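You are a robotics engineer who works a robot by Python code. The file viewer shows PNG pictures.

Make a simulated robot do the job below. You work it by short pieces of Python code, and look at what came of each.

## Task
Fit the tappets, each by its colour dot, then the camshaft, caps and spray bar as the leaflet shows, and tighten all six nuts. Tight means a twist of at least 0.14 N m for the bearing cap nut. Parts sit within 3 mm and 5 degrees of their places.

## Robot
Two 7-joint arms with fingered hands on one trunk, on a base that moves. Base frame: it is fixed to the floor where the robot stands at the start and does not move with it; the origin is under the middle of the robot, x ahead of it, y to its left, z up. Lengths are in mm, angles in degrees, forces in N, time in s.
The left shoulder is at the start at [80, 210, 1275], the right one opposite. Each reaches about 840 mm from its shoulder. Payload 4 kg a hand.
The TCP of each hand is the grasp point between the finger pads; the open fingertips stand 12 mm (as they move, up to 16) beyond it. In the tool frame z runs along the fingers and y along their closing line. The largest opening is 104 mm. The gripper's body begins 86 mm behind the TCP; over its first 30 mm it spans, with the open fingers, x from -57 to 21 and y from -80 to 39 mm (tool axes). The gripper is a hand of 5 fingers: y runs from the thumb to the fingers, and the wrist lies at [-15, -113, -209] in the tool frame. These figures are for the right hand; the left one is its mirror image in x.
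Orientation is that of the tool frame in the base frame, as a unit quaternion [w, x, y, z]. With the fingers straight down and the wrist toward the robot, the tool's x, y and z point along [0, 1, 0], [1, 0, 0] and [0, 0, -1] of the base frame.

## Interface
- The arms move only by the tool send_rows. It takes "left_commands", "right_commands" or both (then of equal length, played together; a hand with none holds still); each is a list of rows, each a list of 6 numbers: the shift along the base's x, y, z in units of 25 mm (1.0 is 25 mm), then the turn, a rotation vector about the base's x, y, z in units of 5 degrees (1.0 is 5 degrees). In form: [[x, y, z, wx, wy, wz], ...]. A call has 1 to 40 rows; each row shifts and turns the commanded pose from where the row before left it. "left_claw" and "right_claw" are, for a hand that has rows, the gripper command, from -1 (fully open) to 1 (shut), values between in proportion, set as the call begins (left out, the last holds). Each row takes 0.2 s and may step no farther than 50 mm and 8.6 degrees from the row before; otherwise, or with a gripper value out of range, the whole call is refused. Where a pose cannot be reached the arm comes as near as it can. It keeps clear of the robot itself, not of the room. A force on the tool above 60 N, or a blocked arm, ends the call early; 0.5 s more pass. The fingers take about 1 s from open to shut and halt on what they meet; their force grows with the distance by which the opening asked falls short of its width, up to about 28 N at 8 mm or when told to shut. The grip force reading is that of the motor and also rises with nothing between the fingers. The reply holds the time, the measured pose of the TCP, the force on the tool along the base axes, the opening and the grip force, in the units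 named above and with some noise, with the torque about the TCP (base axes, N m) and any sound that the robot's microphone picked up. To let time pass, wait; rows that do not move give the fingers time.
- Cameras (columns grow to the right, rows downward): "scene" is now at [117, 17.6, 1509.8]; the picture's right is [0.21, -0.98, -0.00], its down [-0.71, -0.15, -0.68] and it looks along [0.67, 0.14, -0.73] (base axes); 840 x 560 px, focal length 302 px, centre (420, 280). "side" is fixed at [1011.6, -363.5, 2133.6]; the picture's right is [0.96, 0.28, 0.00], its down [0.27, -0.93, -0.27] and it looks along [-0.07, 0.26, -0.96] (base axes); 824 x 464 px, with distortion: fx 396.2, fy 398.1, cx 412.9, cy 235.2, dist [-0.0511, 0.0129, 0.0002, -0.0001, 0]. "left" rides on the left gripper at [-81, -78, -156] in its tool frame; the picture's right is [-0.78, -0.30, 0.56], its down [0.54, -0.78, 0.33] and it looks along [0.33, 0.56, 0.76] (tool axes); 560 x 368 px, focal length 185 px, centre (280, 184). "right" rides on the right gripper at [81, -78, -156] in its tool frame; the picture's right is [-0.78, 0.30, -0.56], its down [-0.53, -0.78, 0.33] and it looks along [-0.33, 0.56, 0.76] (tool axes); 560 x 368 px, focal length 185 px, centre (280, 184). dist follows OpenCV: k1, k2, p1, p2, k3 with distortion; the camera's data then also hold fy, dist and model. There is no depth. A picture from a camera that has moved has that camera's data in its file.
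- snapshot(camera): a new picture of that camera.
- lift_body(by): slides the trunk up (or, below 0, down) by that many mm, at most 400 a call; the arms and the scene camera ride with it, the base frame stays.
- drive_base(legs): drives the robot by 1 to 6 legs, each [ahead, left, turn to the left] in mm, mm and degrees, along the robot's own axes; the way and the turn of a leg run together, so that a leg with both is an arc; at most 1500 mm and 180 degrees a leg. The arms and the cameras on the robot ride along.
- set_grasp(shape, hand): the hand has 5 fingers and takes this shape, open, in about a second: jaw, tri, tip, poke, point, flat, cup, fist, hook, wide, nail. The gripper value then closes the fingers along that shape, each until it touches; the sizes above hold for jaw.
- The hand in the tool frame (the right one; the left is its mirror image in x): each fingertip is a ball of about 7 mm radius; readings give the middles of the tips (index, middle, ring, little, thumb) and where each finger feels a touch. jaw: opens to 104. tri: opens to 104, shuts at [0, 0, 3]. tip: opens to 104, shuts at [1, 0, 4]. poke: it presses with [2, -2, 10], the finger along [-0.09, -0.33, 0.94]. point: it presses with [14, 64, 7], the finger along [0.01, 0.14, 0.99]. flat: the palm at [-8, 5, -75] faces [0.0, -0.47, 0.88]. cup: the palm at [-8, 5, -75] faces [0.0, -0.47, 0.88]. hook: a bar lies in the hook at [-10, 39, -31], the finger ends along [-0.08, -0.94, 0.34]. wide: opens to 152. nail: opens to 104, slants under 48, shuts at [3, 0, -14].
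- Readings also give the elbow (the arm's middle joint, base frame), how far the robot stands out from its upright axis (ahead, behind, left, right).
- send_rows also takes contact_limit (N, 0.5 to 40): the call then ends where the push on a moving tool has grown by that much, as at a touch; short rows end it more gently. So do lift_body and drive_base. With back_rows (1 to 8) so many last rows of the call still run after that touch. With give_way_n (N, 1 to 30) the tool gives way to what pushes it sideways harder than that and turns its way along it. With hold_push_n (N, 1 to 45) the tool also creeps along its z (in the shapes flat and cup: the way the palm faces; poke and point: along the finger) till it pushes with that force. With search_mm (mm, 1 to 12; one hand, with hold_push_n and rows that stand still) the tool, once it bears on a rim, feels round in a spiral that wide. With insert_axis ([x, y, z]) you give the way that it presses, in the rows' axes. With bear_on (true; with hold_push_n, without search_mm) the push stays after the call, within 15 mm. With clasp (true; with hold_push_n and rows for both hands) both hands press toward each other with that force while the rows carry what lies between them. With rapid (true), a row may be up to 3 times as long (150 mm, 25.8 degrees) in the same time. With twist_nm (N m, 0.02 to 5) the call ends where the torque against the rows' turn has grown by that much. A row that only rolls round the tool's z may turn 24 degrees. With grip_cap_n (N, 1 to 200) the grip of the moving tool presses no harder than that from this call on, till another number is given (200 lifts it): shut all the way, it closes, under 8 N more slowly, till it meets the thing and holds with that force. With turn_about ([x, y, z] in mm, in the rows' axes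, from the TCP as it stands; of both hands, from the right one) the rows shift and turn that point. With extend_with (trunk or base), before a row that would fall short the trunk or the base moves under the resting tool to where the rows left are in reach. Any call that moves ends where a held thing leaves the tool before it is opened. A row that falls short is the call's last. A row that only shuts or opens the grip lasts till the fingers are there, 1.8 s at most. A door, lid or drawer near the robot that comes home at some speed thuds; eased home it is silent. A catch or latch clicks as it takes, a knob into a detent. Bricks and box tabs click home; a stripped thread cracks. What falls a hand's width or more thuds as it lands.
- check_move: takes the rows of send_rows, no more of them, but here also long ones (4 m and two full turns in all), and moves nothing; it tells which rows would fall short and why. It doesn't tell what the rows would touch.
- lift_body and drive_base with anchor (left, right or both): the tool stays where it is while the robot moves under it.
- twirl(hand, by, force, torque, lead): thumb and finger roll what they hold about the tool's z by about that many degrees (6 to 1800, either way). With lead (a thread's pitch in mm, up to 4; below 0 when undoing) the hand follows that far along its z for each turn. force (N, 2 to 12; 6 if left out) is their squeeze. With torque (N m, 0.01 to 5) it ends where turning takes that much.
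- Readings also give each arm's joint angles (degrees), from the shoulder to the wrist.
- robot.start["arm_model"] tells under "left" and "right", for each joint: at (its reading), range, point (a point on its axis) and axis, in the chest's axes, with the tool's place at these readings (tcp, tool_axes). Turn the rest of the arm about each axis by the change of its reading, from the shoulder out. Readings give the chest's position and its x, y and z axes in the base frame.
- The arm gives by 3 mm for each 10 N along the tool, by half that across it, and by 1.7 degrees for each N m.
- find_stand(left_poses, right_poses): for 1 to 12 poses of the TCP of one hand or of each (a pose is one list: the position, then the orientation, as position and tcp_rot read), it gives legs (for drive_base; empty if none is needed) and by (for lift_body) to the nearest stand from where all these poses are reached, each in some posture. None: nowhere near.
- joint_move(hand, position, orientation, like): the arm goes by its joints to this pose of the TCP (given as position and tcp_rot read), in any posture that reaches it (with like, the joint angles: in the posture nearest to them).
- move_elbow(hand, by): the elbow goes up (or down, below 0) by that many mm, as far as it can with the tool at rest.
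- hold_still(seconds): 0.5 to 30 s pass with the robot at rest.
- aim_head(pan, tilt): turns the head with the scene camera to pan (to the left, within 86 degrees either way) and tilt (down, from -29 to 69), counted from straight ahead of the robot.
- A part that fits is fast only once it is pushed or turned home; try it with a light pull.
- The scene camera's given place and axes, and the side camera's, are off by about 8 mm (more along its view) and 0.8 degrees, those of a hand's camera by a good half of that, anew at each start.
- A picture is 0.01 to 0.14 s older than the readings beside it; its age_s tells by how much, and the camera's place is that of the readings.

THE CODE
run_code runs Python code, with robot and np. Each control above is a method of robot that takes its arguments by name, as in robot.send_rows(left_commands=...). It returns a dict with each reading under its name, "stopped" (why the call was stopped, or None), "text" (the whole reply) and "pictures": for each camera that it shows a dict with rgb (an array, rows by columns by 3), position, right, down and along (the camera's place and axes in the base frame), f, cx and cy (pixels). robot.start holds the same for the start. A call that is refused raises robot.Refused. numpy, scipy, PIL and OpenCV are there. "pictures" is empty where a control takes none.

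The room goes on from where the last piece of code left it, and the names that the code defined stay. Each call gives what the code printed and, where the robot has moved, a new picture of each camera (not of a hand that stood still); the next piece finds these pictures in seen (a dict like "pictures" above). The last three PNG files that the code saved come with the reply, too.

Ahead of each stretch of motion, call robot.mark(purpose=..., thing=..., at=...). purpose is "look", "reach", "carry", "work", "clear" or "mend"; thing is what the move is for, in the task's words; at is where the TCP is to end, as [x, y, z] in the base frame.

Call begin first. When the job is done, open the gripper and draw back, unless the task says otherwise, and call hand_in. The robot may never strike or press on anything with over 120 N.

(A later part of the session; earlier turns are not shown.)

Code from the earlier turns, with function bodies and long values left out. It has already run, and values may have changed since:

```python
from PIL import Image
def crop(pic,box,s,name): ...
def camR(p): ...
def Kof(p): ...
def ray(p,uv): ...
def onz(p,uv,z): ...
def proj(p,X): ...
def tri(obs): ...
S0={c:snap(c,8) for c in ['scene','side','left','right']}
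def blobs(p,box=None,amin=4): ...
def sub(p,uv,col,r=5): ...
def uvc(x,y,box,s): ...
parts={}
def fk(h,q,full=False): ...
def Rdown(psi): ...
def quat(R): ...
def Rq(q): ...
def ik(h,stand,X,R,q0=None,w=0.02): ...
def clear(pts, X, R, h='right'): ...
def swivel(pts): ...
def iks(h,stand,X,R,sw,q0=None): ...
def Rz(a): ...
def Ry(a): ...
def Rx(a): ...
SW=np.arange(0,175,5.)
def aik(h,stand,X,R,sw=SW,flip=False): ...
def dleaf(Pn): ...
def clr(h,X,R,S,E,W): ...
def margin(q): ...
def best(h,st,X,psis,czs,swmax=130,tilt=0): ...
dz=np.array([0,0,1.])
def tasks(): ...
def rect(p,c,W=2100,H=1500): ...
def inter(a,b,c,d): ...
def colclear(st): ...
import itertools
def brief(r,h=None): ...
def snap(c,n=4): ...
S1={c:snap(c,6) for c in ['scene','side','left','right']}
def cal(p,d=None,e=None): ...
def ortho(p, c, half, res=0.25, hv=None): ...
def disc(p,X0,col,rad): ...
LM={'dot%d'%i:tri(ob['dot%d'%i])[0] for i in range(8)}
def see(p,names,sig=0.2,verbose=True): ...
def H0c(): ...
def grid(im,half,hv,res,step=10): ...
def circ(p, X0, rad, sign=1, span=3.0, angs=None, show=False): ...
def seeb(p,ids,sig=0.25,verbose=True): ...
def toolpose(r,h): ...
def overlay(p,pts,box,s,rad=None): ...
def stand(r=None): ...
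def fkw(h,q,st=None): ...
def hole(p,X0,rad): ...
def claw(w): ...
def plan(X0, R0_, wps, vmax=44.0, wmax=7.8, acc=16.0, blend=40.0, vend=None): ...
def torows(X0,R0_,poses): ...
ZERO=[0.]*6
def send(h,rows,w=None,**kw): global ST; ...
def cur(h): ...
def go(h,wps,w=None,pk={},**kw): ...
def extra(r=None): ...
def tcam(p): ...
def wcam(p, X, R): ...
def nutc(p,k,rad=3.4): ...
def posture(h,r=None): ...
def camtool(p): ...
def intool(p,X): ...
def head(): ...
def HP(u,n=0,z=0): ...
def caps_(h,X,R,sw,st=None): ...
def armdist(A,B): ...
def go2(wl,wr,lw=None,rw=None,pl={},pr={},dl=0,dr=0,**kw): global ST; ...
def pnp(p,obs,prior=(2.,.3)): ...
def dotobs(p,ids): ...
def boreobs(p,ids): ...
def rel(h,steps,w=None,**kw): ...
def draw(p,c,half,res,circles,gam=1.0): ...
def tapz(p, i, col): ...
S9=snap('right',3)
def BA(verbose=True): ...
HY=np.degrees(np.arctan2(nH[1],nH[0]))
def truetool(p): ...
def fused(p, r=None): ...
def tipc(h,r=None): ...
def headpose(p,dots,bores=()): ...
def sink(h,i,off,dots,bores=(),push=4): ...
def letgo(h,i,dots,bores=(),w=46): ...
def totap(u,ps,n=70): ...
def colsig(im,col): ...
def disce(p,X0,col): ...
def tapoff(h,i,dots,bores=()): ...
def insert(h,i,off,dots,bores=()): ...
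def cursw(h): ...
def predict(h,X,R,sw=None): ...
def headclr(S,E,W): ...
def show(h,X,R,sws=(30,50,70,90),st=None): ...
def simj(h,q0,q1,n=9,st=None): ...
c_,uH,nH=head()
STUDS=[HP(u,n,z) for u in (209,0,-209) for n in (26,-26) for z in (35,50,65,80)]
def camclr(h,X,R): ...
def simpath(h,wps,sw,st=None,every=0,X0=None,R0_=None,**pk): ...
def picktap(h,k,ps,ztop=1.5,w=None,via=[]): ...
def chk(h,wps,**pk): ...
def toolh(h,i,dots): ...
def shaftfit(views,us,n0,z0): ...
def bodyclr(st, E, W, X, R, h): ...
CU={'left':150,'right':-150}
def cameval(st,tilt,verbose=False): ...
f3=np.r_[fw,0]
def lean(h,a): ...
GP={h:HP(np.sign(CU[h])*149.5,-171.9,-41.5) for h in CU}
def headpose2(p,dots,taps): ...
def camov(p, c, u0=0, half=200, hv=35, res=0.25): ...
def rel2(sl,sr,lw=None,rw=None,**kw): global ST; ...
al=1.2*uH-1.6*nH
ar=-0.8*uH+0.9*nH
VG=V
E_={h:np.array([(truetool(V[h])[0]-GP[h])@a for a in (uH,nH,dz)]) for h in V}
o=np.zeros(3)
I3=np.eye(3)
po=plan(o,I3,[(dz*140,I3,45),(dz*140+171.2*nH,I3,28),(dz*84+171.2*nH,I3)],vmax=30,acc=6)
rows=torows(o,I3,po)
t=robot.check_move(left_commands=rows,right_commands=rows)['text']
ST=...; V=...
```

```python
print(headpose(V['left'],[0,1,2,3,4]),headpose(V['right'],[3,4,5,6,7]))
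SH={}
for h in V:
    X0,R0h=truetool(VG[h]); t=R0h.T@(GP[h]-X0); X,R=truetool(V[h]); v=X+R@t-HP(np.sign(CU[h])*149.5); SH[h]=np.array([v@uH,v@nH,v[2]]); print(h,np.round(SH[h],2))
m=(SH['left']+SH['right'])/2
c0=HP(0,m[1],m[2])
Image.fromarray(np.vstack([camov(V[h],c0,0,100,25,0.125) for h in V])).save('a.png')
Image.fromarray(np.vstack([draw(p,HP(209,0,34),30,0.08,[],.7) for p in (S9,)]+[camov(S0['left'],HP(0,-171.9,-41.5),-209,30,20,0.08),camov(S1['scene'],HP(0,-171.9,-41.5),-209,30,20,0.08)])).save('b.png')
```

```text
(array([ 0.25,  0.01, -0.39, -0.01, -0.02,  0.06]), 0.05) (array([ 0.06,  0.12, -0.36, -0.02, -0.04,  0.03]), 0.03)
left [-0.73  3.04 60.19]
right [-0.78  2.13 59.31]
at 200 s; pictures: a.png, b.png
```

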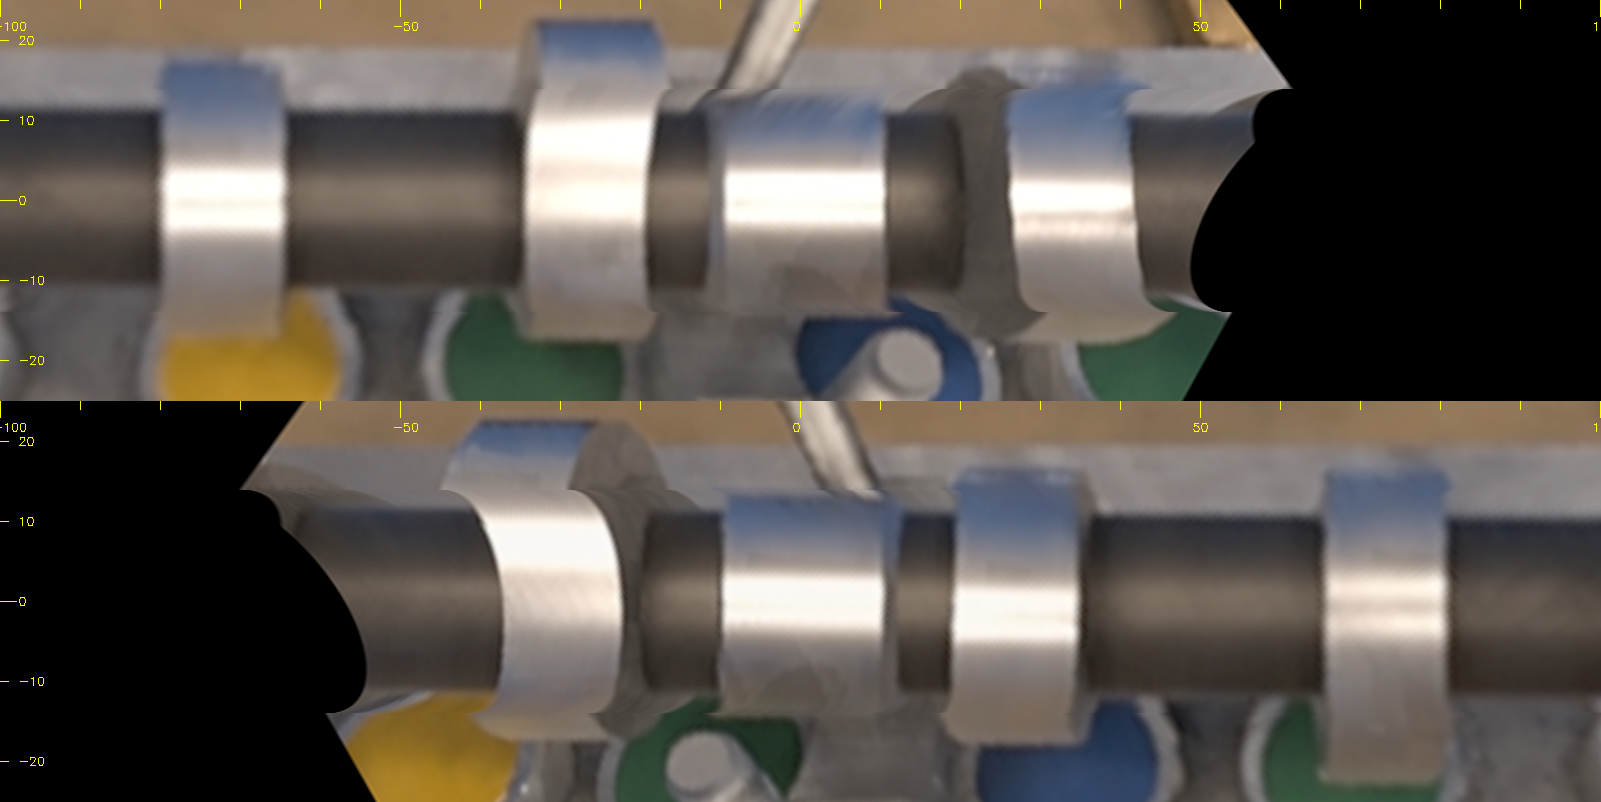

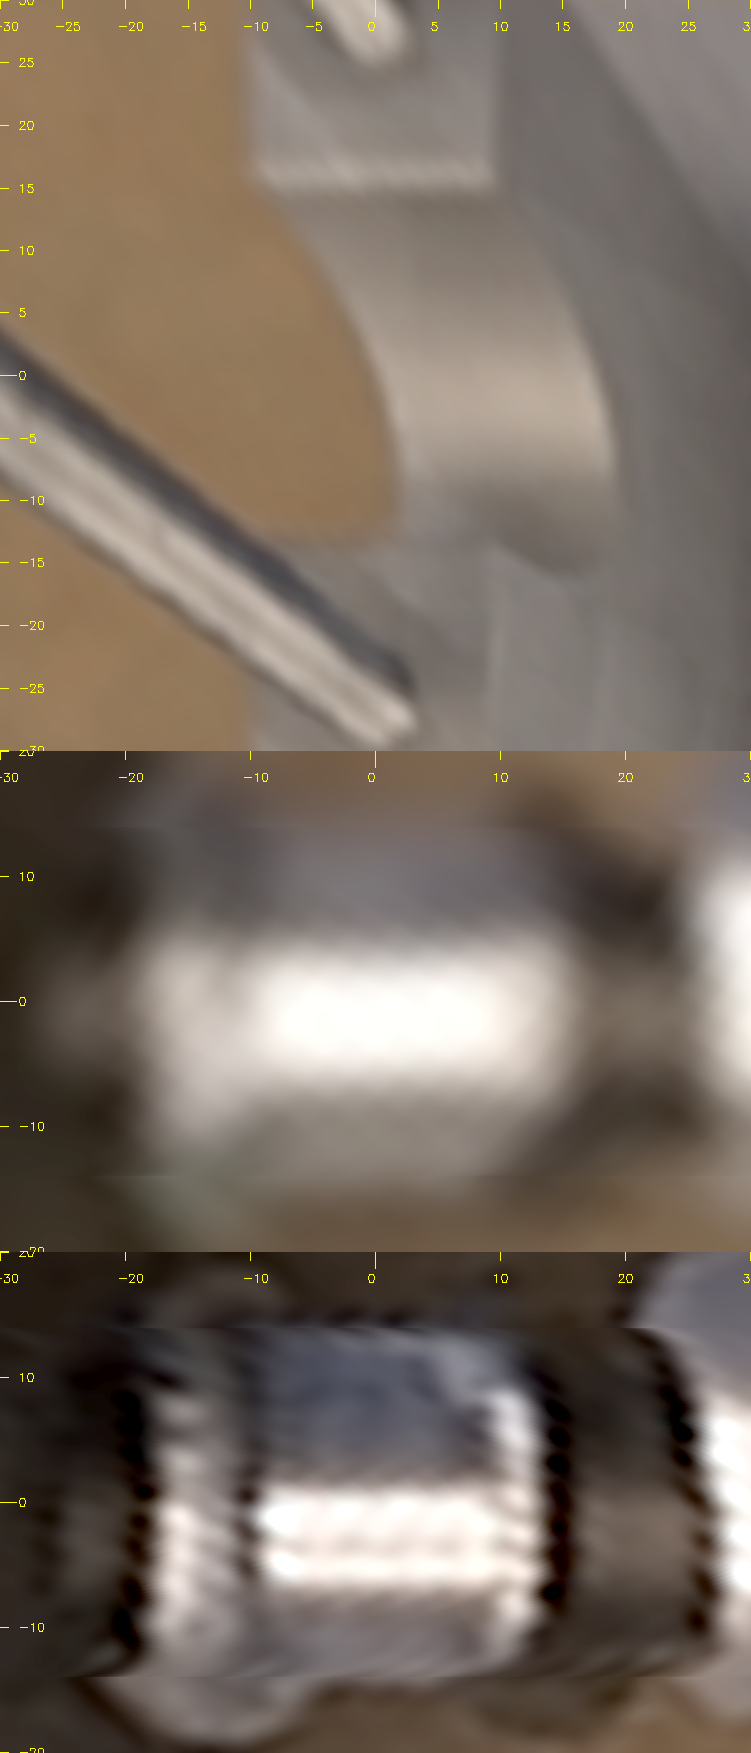

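```python
dl_=[4,4,3,3,2,2,2,2,1.5,1.5,1.5,1.5,1.5]
al=0.5*uH-2.8*nH; ar=0.5*uH-2.0*nH
sl=[-d*dz for d in dl_]; sr=[-d*dz for d in dl_]; sl[0]=sl[0]+al-0.5*dz; sr[0]=sr[0]+ar
rel2(sl,sr,contact_limit=7); brief(ST); extra()
def shaftpose():
    global V
    V={c:snap(c,2) for c in ['left','right']}; headpose(V['left'],[0,1,2,3,4]); headpose(V['right'],[3,4,5,6,7])
    for h in V:
        X0,R0h=truetool(VG[h]); t=R0h.T@(GP[h]-X0); X,R=truetool(V[h]); v=X+R@t-HP(np.sign(CU[h])*149.5); SH[h]=np.array([v@uH,v@nH,v[2]]); print(h,np.round(SH[h],2))
shaftpose()
```

```text
left [733.5, 355.9, 937.5] psi 9.1 z [-0.013, 0.087, -0.996] F [1.8, 1.9, -14.5] w 14.2 gf 27.8 q [50, 60, -80, 77, 46, -57, 14] elbow [320, 366, 1128]
right [783.4, 59.5, 940.9] psi 9.1 z [0.014, -0.085, -0.996] F [-0.2, -1.2, -4.8] w 14.2 gf 28.6 q [10, 83, -109, 80, 47, -74, 94] elbow [701, -238, 1251]
t 203.1 stopped stopped in row 13 (right hand): the force on the tool changed by as much as was asked; the commanded pose now lies on the row's line, as far along as the tool got base [251.1, -105.4, 20.8] cz 1280.6
{'left_touch': [[0.2, 12.3, 1.8], None, None, None, [-1.5, -10.6, 0.7]], 'right_touch': [[1.3, 11.5, 3.0], None, None, None, [0.2, -12.2, 1.7]], "left joints allow a turn about the tool's z of": [90.0, -130.0], "right joints allow a turn about the tool's z of": [90.0, -150.0], 'stopped in row 13 (right hand)': "the force on the tool changed by as much as was asked; the commanded pose now lies on the row's line, as far along as the tool got"}
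left [-0.15 -0.14 34.32]
right [-0.37  0.71 34.52]
at 203 s; pictures: scene, right, left, side
```

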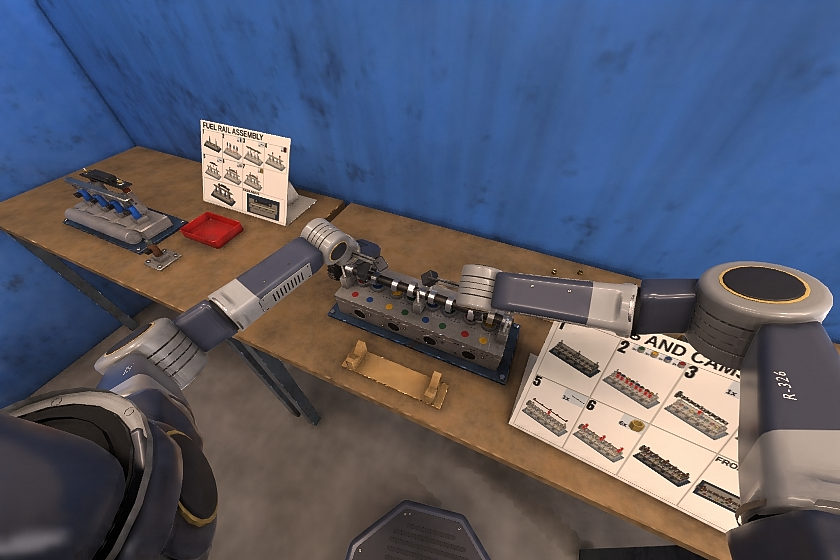

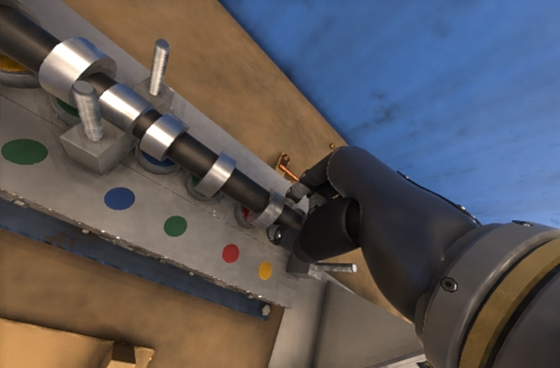

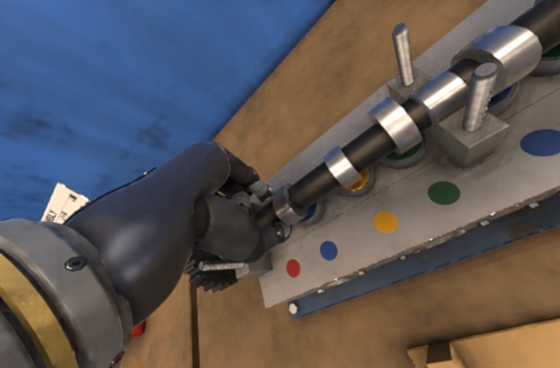

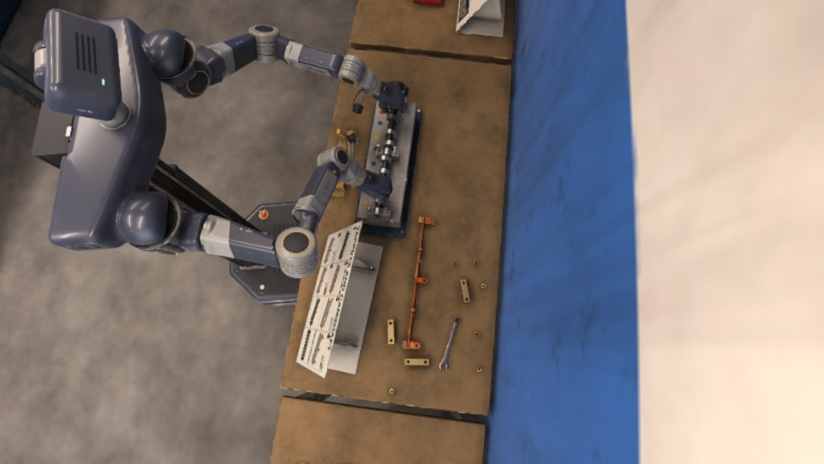

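```python
rel2([-2*dz,-1.8*dz,0*dz,0*dz],[-0.8*dz,-0.6*dz,0*dz,0*dz]); extra(); shaftpose()
robot.mark(purpose='clear',thing='camshaft',at=ST['left_position'])
rel2([0*dz],[0*dz],lw=44,rw=44); brief(ST); extra()
V={c:snap(c,2) for c in ['left','right']}; headpose(V['left'],[0,1,2,3,4]); headpose(V['right'],[3,4,5,6,7])
Image.fromarray(np.vstack([camov(V[h],HP(0,0,34),0,100,25,0.125) for h in V])).save('a.png')
VCAM=V
for k in ['C1a','C1b','C2a','C2b','C3a','C3b']: LM[k]=onz(cal(S0['side']),proj(S0['side'],parts[k])[0],843.5)
CAP={}
for c in ['C1','C2','C3']:
    d=LM[c+'a']-LM[c+'b']; CAP[c]=((LM[c+'a']+LM[c+'b'])/2,np.degrees(np.arctan2(d[1],d[0]))%180); print(c,np.round(CAP[c][0],1),round(CAP[c][1],1),round(np.linalg.norm(d),1))
def best(h,st,X,psis,czs,swmax=128,tilts=(0,)):
    b=(-999,); X=np.array(X,float)
    for cz in czs:
      for tilt in tilts:
        for ps in psis:
            R=Rdown(ps)@Rx(tilt); o=aik(h,(*st,cz),X,R)
            if o is None: continue
            q,S,E,W=o; ca,ch=clr(h,X,R,S,E,W)
            sc=np.minimum(np.minimum(ca,ch),np.minimum(margin(q),np.abs(q[:,5])-5)*3); sc=np.where(SW<=swmax,np.minimum(sc,60),-999)
            i=np.argmax(sc)
            if sc[i]>b[0]: b=(round(sc[i]),cz,ps,tilt,int(SW[i]),np.round(q[i]).astype(int).tolist(),round(ca[i]),round(ch))
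    return b
TK={'C1':(CAP['C1'][0]-4*dz,[CAP['C1'][1]],(0,)),'C2':(CAP['C2'][0]-4*dz,[CAP['C2'][1]],(5,)),'C3':(CAP['C3'][0]-4*dz,[CAP['C3'][1]],(0,)),
 'pL':(HP(209,0,54),[HY],(0,)),'pM':(HP(0,0,54),[HY],(5,)),'pR':(HP(-209,0,54),[HY],(5,)),
 'N6':(LM['N6'],[-100,-80,-60],(0,)),'N5':(LM['N5'],[-40,-20,0],(0,)),'sLF':(HP(209,-26,75),[40,60,80],(0,)),'sRF':(HP(-209,-26,75),[-10,10,30,60],(0,)),'bar':((957,-130,850),[HY],(0,15))}
for st in itertools.product([490,525,555],[-110,-60,-10],[10,20,30]):
    if colclear(st)<50: continue
    o={k:best('right',st,X,ps,[1280,1370,1460],tilts=tl)[:2] for k,(X,ps,tl) in TK.items()}
    print(st,round(colclear(st)),{k:v for k,v in o.items() if v[0]<50})
```

```text
{'left_mean force': [2.01, 1.51, -8.1], 'left_touch': [[0.4, 12.2, 1.3], None, None, None, [-0.8, -9.8, 1.1]], 'right_mean force': [2.57, 0.25, -5.12], 'right_touch': [[0.7, 11.4, 3.1], None, None, None, [1.0, -11.9, 2.9]], "left joints allow a turn about the tool's z of": [90.0, -130.0], "right joints allow a turn about the tool's z of": [90.0, -150.0]}
left [-0.39  0.22 33.44]
right [-0.5   0.82 34.21]
left [733.0, 355.1, 936.5] psi 9.2 z [-0.011, 0.086, -0.996] F [0.1, 0.0, -0.3] w 45.6 gf 0.1 q [49, 60, -80, 76, 45, -56, 14] elbow [322, 369, 1125]
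right [783.1, 59.4, 940.2] psi 9.1 z [0.015, -0.084, -0.996] F [0.2, 0.0, 0.8] w 43.6 gf 0.0 q [10, 83, -109, 80, 47, -74, 94] elbow [703, -238, 1248]
t 207.0 stopped None base [251.1, -105.4, 20.8] cz 1279.4
{'left_mean force': [0.59, -0.05, -2.24], 'right_mean force': [0.1, -0.11, -0.73], "left joints allow a turn about the tool's z of": [90.0, -130.0], "right joints allow a turn about the tool's z of": [90.0, -150.0]}
C1 [ 934.4 -337.3  843.5] 109.0 53.2
C2 [1038.4 -402.   843.5] 14.8 53.6
C3 [1128.4 -147.1  843.5] 115.6 54.3
(490, -110, 10) 136 {'C2': (22, 1280), 'C3': (-999,), 'pL': (-999,), 'pR': (12, 1280), 'sLF': (-999,), 'sRF': (20, 1460)}
(490, -110, 20) 121 {'C2': (23, 1280), 'C3': (-999,), 'pL': (-999,), 'pR': (12, 1280), 'sRF': (20, 1460)}
(490, -110, 30) 104 {'C2': (22, 1280), 'pL': (-999,), 'pR': (12, 1280), 'sRF': (20, 1460)}
(490, -60, 10) 128 {'C1': (37, 1370), 'C2': (26, 1460), 'C3': (-999,), 'pL': (-999,), 'pR': (12, 1280), 'N6': (44, 1370), 'sRF': (20, 1460)}
(490, -60, 20) 113 {'C2': (25, 1460), 'C3': (-999,), 'pL': (-999,), 'pR': (12, 1280), 'sRF': (20, 1460)}
(490, -60, 30) 96 {'C2': (29, 1460), 'pL': (20, 1280), 'pR': (12, 1280), 'sRF': (20, 1460), 'bar': (48, 1280)}
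(490, -10, 10) 120 {'C1': (37, 1370), 'C2': (25, 1460), 'C3': (-999,), 'pL': (24, 1280), 'pR': (12, 1280), 'N6': (38, 1370), 'N5': (46, 1280), 'sRF': (20, 1460), 'bar': (44, 1280)}
(490, -10, 20) 105 {'C1': (37, 1370), 'C2': (28, 1460), 'C3': (-999,), 'pR': (12, 1280), 'N6': (41, 1370), 'sRF': (20, 1460), 'bar': (43, 1280)}
(490, -10, 30) 88 {'C1': (37, 1370), 'C2': (30, 1460), 'pR': (12, 1280), 'sRF': (13, 1460), 'bar': (40, 1280)}
(525, -110, 10) 102 {'C2': (27, 1280), 'C3': (-999,), 'pL': (-999,), 'pR': (12, 1280), 'sLF': (-999,), 'sRF': (20, 1460)}
(525, -110, 20) 86 {'C2': (27, 1280), 'pL': (-999,), 'pR': (12, 1280), 'sRF': (20, 1460)}
(525, -110, 30) 69 {'C1': (47, 1460), 'C2': (12, 1280), 'pL': (-999,), 'pR': (12, 1280), 'sRF': (20, 1460)}
(525, -60, 10) 94 {'C1': (49, 1460), 'C2': (21, 1460), 'C3': (5, 1280), 'pL': (-999,), 'pR': (12, 1280), 'sRF': (20, 1460)}
(525, -60, 20) 78 {'C2': (22, 1460), 'pL': (-999,), 'pR': (12, 1280), 'sRF': (20, 1460)}
(525, -60, 30) 62 {'C1': (47, 1460), 'C2': (20, 1460), 'pL': (2, 1280), 'pR': (12, 1280), 'sRF': (20, 1460), 'bar': (46, 1280)}
(525, -10, 10) 86 {'C1': (46, 1460), 'C2': (28, 1460), 'C3': (-999,), 'pL': (24, 1280), 'pR': (12, 1280), 'sRF': (20, 1460), 'bar': (47, 1280)}
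(525, -10, 20) 70 {'C2': (30, 1460), 'pR': (12, 1280), 'sRF': (20, 1460), 'bar': (44, 1280)}
(525, -10, 30) 54 {'C2': (21, 1460), 'pR': (12, 1280), 'sRF': (20, 1370), 'bar': (38, 1280)}
(555, -110, 10) 72 {'C2': (27, 1280), 'pL': (-999,), 'pR': (12, 1280), 'sLF': (-999,), 'sRF': (20, 1460)}
(555, -110, 20) 56 {'C1': (47, 1460), 'C2': (24, 1370), 'pL': (-999,), 'pR': (12, 1280), 'sRF': (20, 1460)}
(555, -60, 10) 64 {'C1': (49, 1460), 'C2': (22, 1280), 'pL': (-999,), 'pR': (12, 1280), 'sRF': (20, 1460)}
(555, -10, 10) 56 {'C2': (27, 1460), 'pL': (16, 1280), 'pR': (12, 1280), 'sRF': (20, 1460), 'bar': (49, 1280)}
at 207 s; pictures: scene, right, left, side, a.png
```

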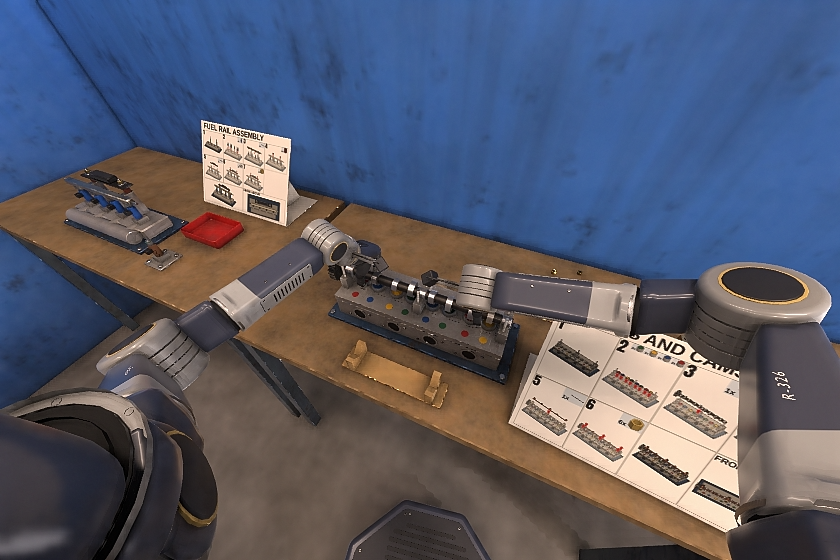

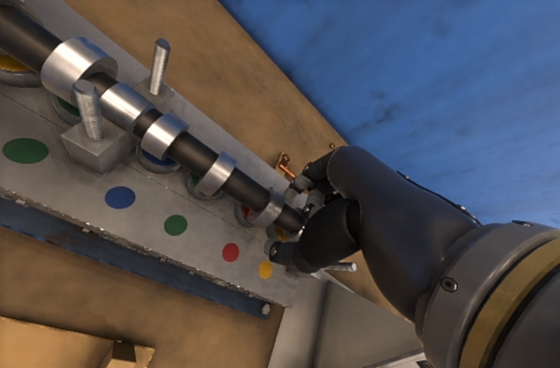

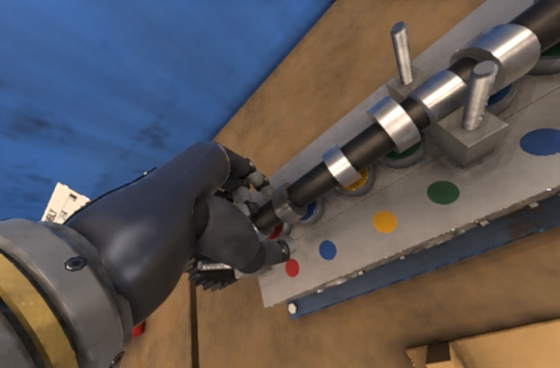

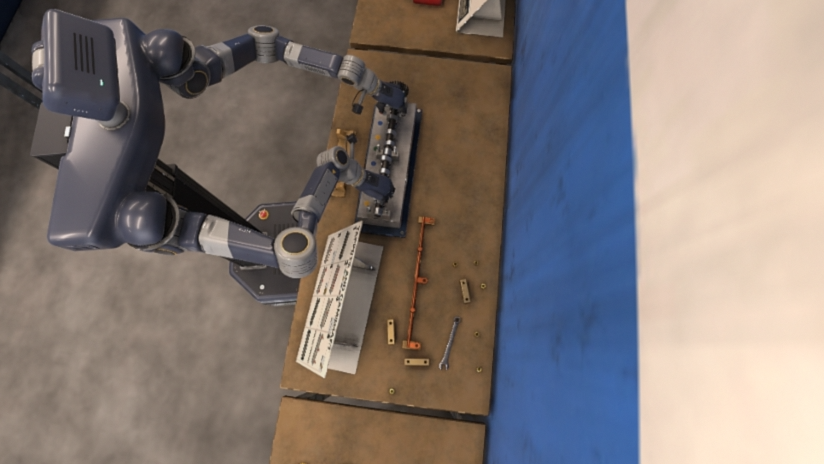

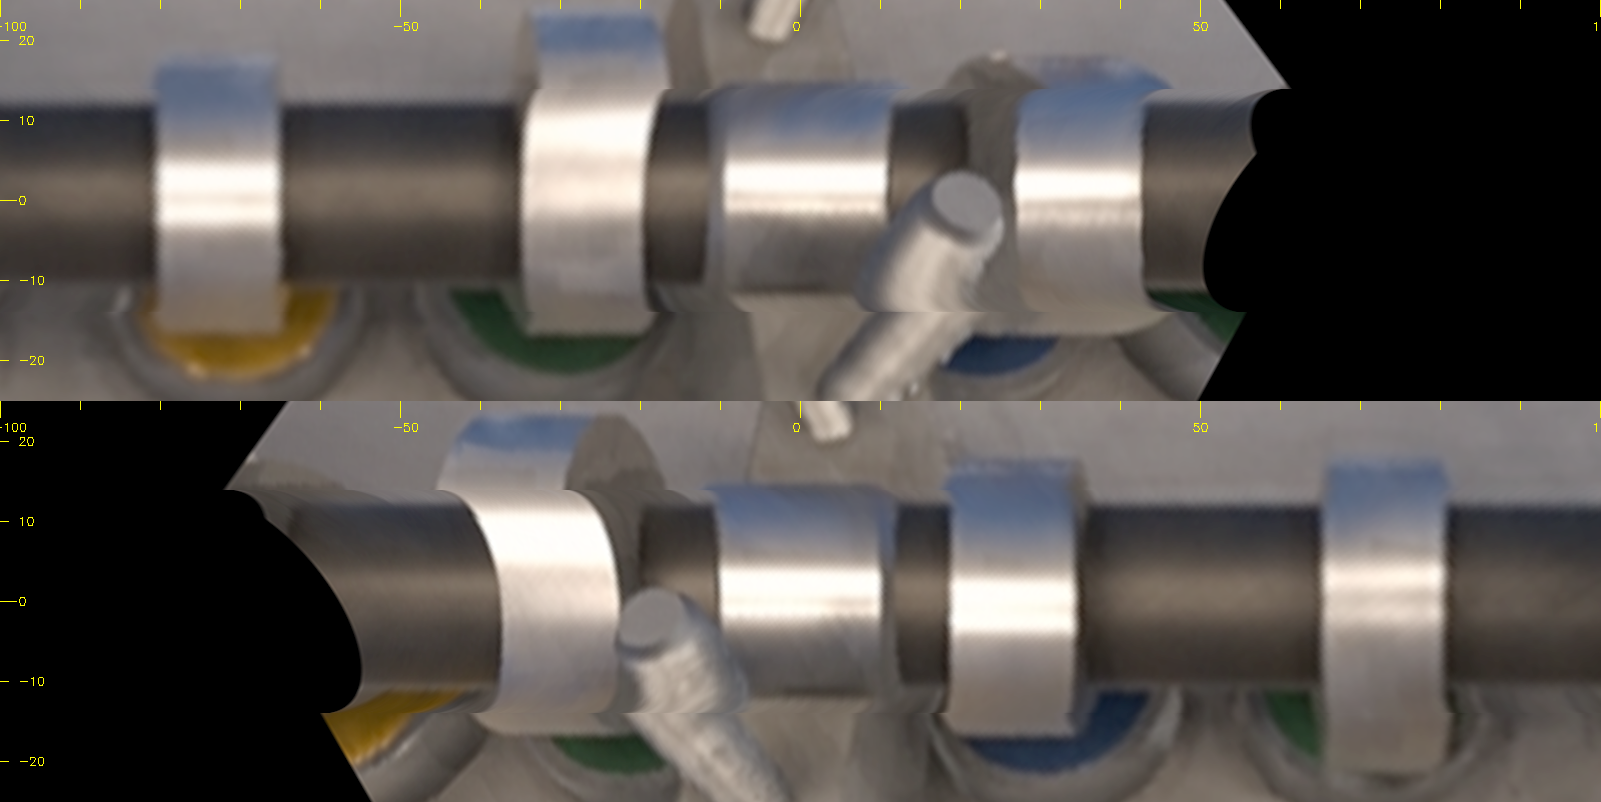

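```python
SB=(522,-8,21)
def Rt_(ps,tx=0,ty=0): return Rdown(ps)@Rx(tx)@Ry(ty)
print(np.round(Rt_(0,0,6)@[0,0,-100.],1))
for cz in (1280,1330,1380,1430):
    st=(*SB,cz); print('CZ',cz)
    for nm,X,R in [('C1',CAP['C1'][0]-4*dz,Rt_(109)),('C1t',CAP['C1'][0]-4*dz,Rt_(109,0,6)),('C2',CAP['C2'][0]-4*dz,Rt_(15,5)),('C2b',CAP['C2'][0]-4*dz,Rt_(15,8)),('C3',CAP['C3'][0]-4*dz,Rt_(115.6)),('pL',HP(209,0,54),Rt_(HY)),('pR',HP(-209,0,54),Rt_(HY,0,-6)),('N6',LM['N6'],Rt_(-90)),('N5',LM['N5'],Rt_(-30))]:
        o=aik('right',st,X,R,[100,115,125])
        if o is None: print('  ',nm,'out'); continue
        q,S,E,W=o; ca,ch=clr('right',X,R,S,E,W); print('  ',nm,np.round(ca).astype(int),round(ch),np.round(q[2]).astype(int))
```

```text
[  0.  -10.5  99.5]
CZ 1280
   C1 [-11  15  32] 63 [  89   83 -134   69  139  -66 -131]
   C1t [-3 25 42] 74 [  85   82 -134   66  138  -70 -126]
   C2 [-20   1  15] 84 [  95   85 -135   77  122  -16  -36]
   C2b [-13  11  25] 94 [  93   86 -134   76  117  -19  -29]
   C3 [67 83 92] 264 [  40   75 -129   28  155  -76 -124]
   pL [135 146 153] 429 [ -62   87 -126   30   85  -80  109]
   pR [66 84 92] 23 [ -15  103 -136  134   60  -86  165]
   N6 [-19   9  27] 115 [  88   83 -136   77   51  -61  129]
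   N5 [44 77 94] 269 [  58   78 -131   46   66  -29   72]
CZ 1330
   C1 [ 2 25 39] 63 [  86   76 -136   61  138  -65 -135]
   C1t [11 36 51] 74 [  82   75 -135   57  137  -69 -130]
   C2 [-10   9  22] 84 [  93   78 -137   69  130  -14  -47]
   C2b [-2 19 32] 94 [  91   79 -136   68  122  -16  -37]
   C3 [ 92 101 106] 264 [  32   65 -127    9  155  -81 -130]
   pL [170 180 186] 429 [ -65   80 -127   22   84  -76  108]
   pR [71 87 93] 23 [ -18   93 -144  127   52  -85  169]
   N6 [-6 19 35] 115 [  85   76 -138   69   48  -57  131]
   N5 [ 66  94 111] 269 [  54   70 -132   35   67  -24   69]
CZ 1380
   C1 [16 35 47] 63 [  83   68 -136   50  139  -65 -140]
   C1t [27 47 59] 74 [  79   67 -135   45  137  -69 -135]
   C2 [ 0 17 28] 84 [  90   70 -138   59  145  -13  -64]
   C2b [10 27 38] 94 [  88   71 -138   59  133  -15  -51]
   C3 out
   pL [205 211 214] 429 [ -72   71 -126    6   85  -72  103]
   pR [77 89 94] 23 [ -20   85 -149  119   46  -83  171]
   N6 [ 7 28 41] 115 [  82   68 -139   58   46  -53  131]
   N5 [ 89 105 116] 269 [  47   60 -129   16   80  -19   54]
CZ 1430
   C1 [31 45 53] 63 [  78   59 -135   35  140  -67 -146]
   C1t [45 57 66] 74 [  73   57 -134   29  138  -71 -141]
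   C2 [11 25 33] 84 [  86   62 -138   47  161  -15  -82]
   C2b [21 35 44] 94 [  84   62 -137   46  149  -16  -69]
   C3 out
   pL out
   pR [82 91 95] 23 [ -22   77 -153  111   42  -80  172]
   N6 [21 37 47] 115 [  78   59 -139   45   45  -48  129]
   N5 out
at 207 s; pictures: none, as the robot has not moved
```

```python
fwd=290.
Xl,Rl=cur('left'); Xr,Rr_=cur('right')
lp=np.array([600,650,990.])-fwd*f3
wl=[(Xl+38*dz,Rl,15),(Xl+85*dz-15*nH,Rl,40),(np.array([600,420,1020.]),Rdown(15),80),(lp,Rdown(20))]
wr=[(Xr+40*dz,Rr_,15),(Xr+72*dz,Rdown(HY))]
simpath('left',wl,62,every=3); print(chk('left',wl),chk('right',wr))
robot.mark(purpose='clear',thing='camshaft',at=np.round(lp,1).tolist())
go2(wl,wr,pl=dict(acc=12),pr=dict(acc=10))
VS1={c:snap(c,3) for c in ['scene','side','right']}
robot.mark(purpose='reach',thing='bearing cap',at=np.round(CAP['C3'][0]-4*dz,1).tolist())
ST=robot.drive_base(legs=[[fwd,0,0]])
ST=robot.lift_body(by=36); brief(ST); print(posture('left')[0],posture('right')[0])
VS2={c:snap(c,3) for c in ['scene','side','right']}
crop(VS1['scene'],(300,220,540,380),6,'a.png')
```

```text
0 [733 355 947] unz [151  -3  42] stud 62 [ 49  60 -78  77  45 -59  14] [398 312  56  59 142 115]
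3 [ 682  373 1021] unz [177 -51 116] stud 41 [ 59  66 -74  90  53 -69  14] [452 362  46  69 222 207]
6 [ 571  433 1016] unz [ 253 -151  111] stud 133 [ 83  64 -77  97  62 -68   3] [532 466  24  68 281 255]
9 [ 458  487 1004] unz [ 324 -254   99] stud 256 [103  62 -79  97  73 -68 -16] [532 563   4  68 366 322]
12 [353 536 993] unz [ 389 -350   88] stud 371 [115  63 -77  89  83 -70 -35] [532 654  -8  70 457 405]
14 [329 547 990] unz [ 404 -372   85] stud 397 [117  63 -76  85  85 -71 -40] [532 675 -10  71 480 426]
rows 15 min arm,hand,margin,|q6|,head,cam [398. 312. -10.  59. 142. 115.]
every row is in reach
every row is in reach
True True
left [326.6, 548.6, 985.6] psi 19.8 z [0.0, 0.0, -1.0] F [-0.8, -0.3, 0.0] w 45.6 gf 0.1 q [106, 46, -50, 85, 65, -88, -46] elbow [112, 275, 1063]
right [782.3, 57.3, 1009.3] psi 9.1 z [0.003, -0.008, -1.0] F [0.6, 0.4, -0.7] w 43.6 gf 0.0 q [16, 90, -102, 87, 52, -76, 92] elbow [701, -268, 1283]
t 211.3 stopped None base [251.1, -105.4, 20.8] cz 1280.4
left [592.0, 653.0, 1021.6] psi 20.1 z [-0.002, 0.001, -1.0] F [-0.8, 0.0, 0.4] w 45.6 gf 0.1 q [106, 46, -50, 84, 65, -88, -46] elbow [380, 376, 1095]
right [1050.1, 166.0, 1044.1] psi 9.5 z [0.002, -0.007, -1.0] F [0.8, -1.2, 0.1] w 43.6 gf 0.0 q [16, 90, -102, 87, 52, -76, 92] elbow [972, -162, 1317]
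t 215.1 stopped None base [523.1, -3.2, 21.5] cz 1315.3
sw 35 arm 401 hand 646 sw 99 arm 166 hand 258
at 215 s; pictures: scene, right, left, side, a.png
```

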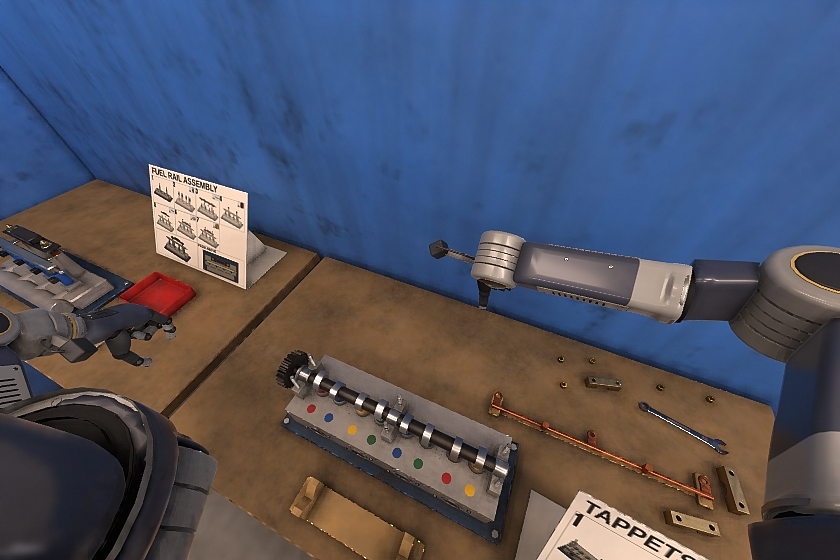

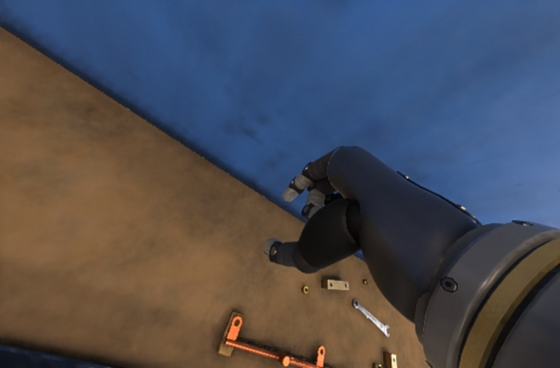

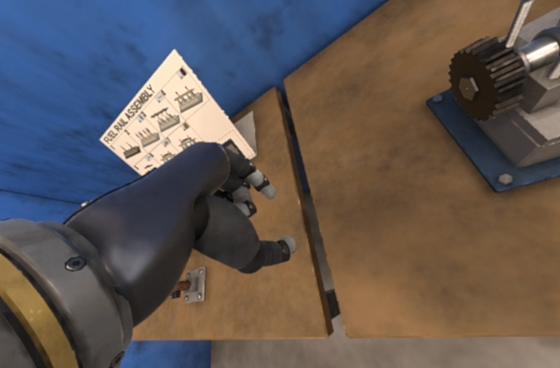

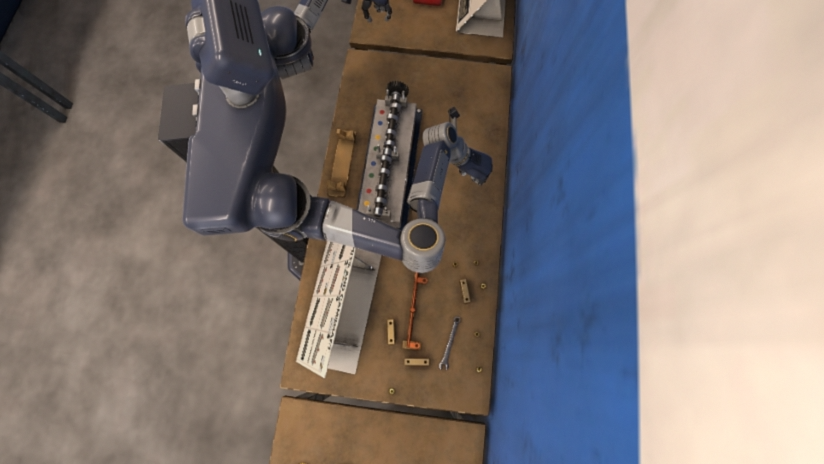

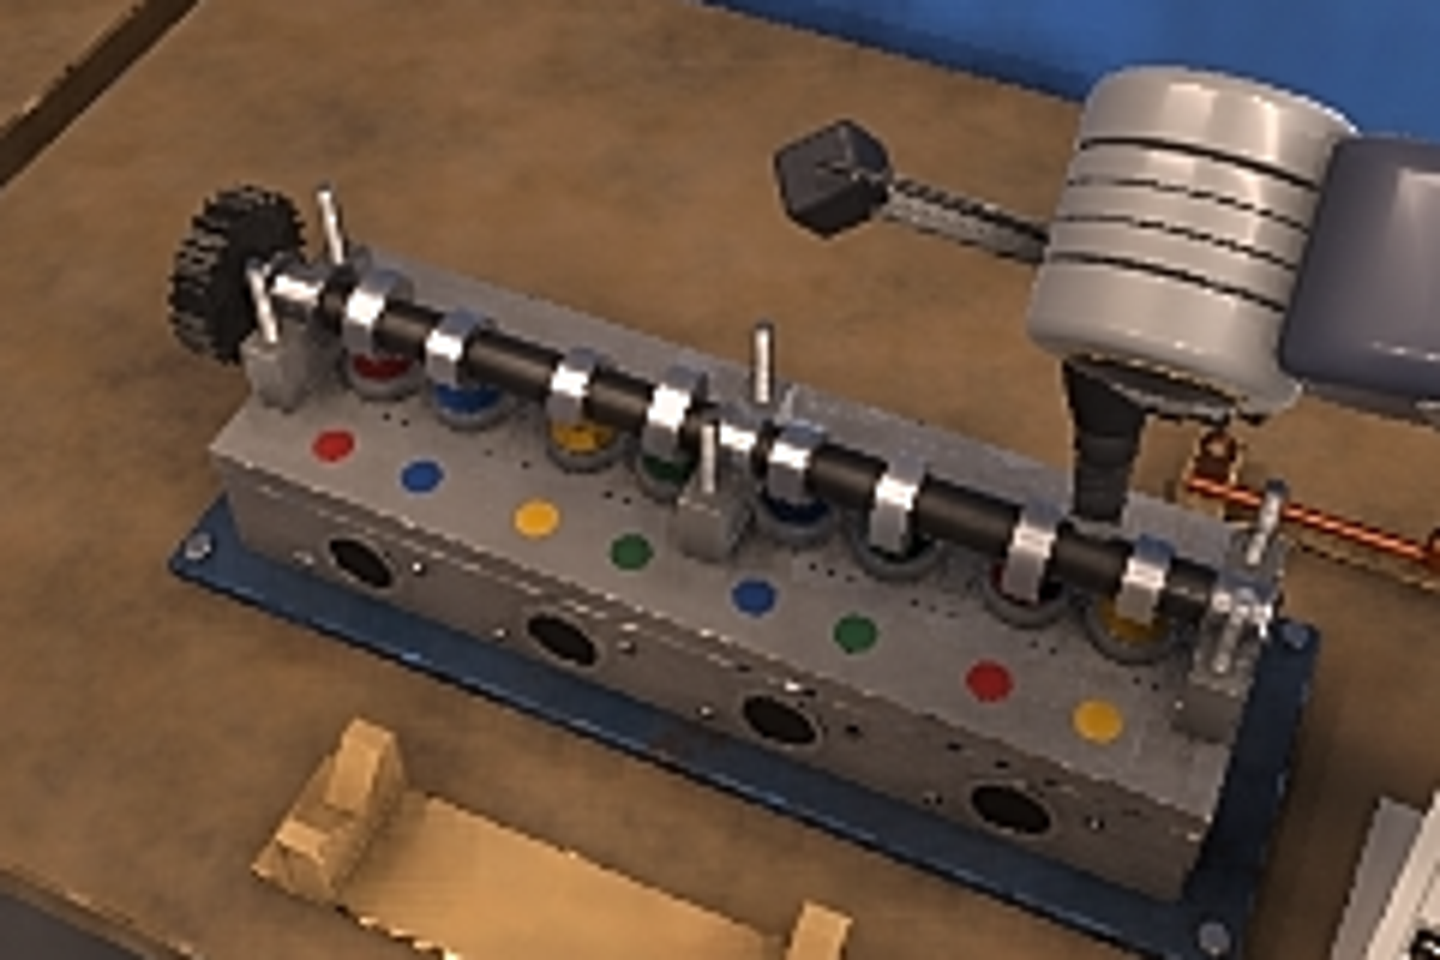

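```python
print(CAP); print(LM); print(STUDS)
brief(ST,'right')
```

```text
{'C1': (array([ 934.44548896, -337.26257067,  843.5       ]), np.float64(108.96058993263156)), 'C2': (array([1038.36849643, -402.02693268,  843.5       ]), np.float64(14.824638473745694)), 'C3': (array([1128.37383366, -147.09826743,  843.5       ]), np.float64(115.61040856979777))}
{'dot0': array([687.56990444, 369.33433061, 904.76226298]), 'dot1': array([694.62780103, 325.94782063, 904.74780909]), 'dot2': array([703.46271128, 270.66139518, 904.72211764]), 'dot3': array([710.40718769, 227.16716863, 904.75816731]), 'dot4': array([719.28433501, 171.75741613, 904.7624372 ]), 'dot5': array([726.29995748, 128.3791076 , 904.74920297]), 'dot6': array([735.26191952,  72.97757834, 904.74774391]), 'dot7': array([742.2262663 ,  29.61157317, 904.75692895]), 'R1': array([897.99192793, -78.91240735, 845.51293882]), 'R2': array([1231.11114229, -459.41465259,  845.50853945]), 'Y1': array([1037.47555651,    6.02842539,  845.51123584]), 'Y2': array([1162.35894617, -440.52352233,  845.50872067]), 'G1': array([ 915.06162084, -192.57796832,  845.4930432 ]), 'G2': array([1057.84884219, -135.68557039,  845.49940935]), 'B1': array([1198.20025031, -200.30251128,  845.51046206]), 'B2': array([1101.35099885, -479.98062459,  845.50253399]), 'b0': array([732.98814174, 376.73789907, 904.73862323]), 'b1': array([739.94011738, 333.26405174, 904.7475223 ]), 'b2': array([748.7586238 , 277.80365154, 904.76024448]), 'b3': array([756.01993425, 234.74748742, 904.72966953]), 'b4': array([764.90591658, 179.45698808, 904.72966953]), 'b5': array([771.76440067, 135.77266645, 904.75058031]), 'b6': array([780.69073589,  80.52401813, 904.74918338]), 'b7': array([787.61261623,  36.87325523, 904.75060642]), 'C1a': array([ 925.80215822, -312.10431371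,  843.5       ]), 'C1b': array([ 943.0888197 , -362.42082763,  843.5       ]), 'C2a': array([1012.43801609, -408.88999156,  843.5       ]), 'C2b': array([1064.29897677, -395.1638738 ,  843.5       ]), 'C3a': array([1116.63004065, -122.59850338,  843.5       ]), 'C3b': array([1140.11762667, -171.59803149,  843.5       ]), 'Y2n': array([1196.35917869, -388.66429723,  845.50561839]), 'N5': array([1232.06369957, -370.54900529,  829.9612022 ]), 'N1': array([1075.35063244,  -67.07569433,  829.9612022 ]), 'N2': array([1140.88038187,  -43.52637745,  829.9612022 ]), 'N3': array([1183.06467115, -112.33597416,  829.9612022 ]), 'N4': array([1199.56313475, -267.68925276,  829.9612022 ]), 'N6': array([ 988.36407083, -506.92424694,  829.9612022 ])}
[array([752.78029279, 417.26273441, 939.75083376]), array([752.78029279, 417.26273441, 954.75083376]), array([752.78029279, 417.26273441, 969.75083376]), array([752.78029279, 417.26273441, 984.75083376]), array([701.44048887, 409.00292008, 939.75083376]), array([701.44048887, 409.00292008, 954.75083376]), array([701.44048887, 409.00292008, 969.75083376]), array([701.44048887, 409.00292008, 984.75083376]), array([785.9783927 , 210.91621479, 939.75083376]), array([785.9783927 , 210.91621479, 954.75083376]), array([785.9783927 , 210.91621479, 969.75083376]), array([785.9783927 , 210.91621479, 984.75083376]), array([734.63858878, 202.65640045, 939.75083376]), array([734.63858878, 202.65640045, 954.75083376]), array([734.63858878, 202.65640045, 969.75083376]), array([734.63858878, 202.65640045, 984.75083376]), array([819.17649262,   4.56969516, 939.75083376]), array([819.17649262,   4.56969516, 954.75083376]), array([819.17649262,   4.56969516, 969.75083376]), array([819.17649262,   4.56969516, 984.75083376]), array([767.83668869,  -3.69011917,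 939.75083376]), array([767.83668869,  -3.69011917, 954.75083376]), array([767.83668869,  -3.69011917, 969.75083376]), array([767.83668869,  -3.69011917, 984.75083376])]
right [1050.1, 166.0, 1044.1] psi 9.5 z [0.002, -0.007, -1.0] F [0.8, -1.2, 0.1] w 43.6 gf 0.0 q [16, 90, -102, 87, 52, -76, 92] elbow [972, -162, 1317]
t 215.1 stopped None base [523.1, -3.2, 21.5] cz 1315.3
at 215 s; pictures: none, as the robot has not moved
```

```python
Sx=snap('scene',2); Sd=snap('side',2)
crop(Sx,(0,0,840,560),1.6,'a.png'); crop(Sd,(0,0,824,464),1.6,'b.png')
```

```text
at 215 s; pictures: a.png, b.png
```

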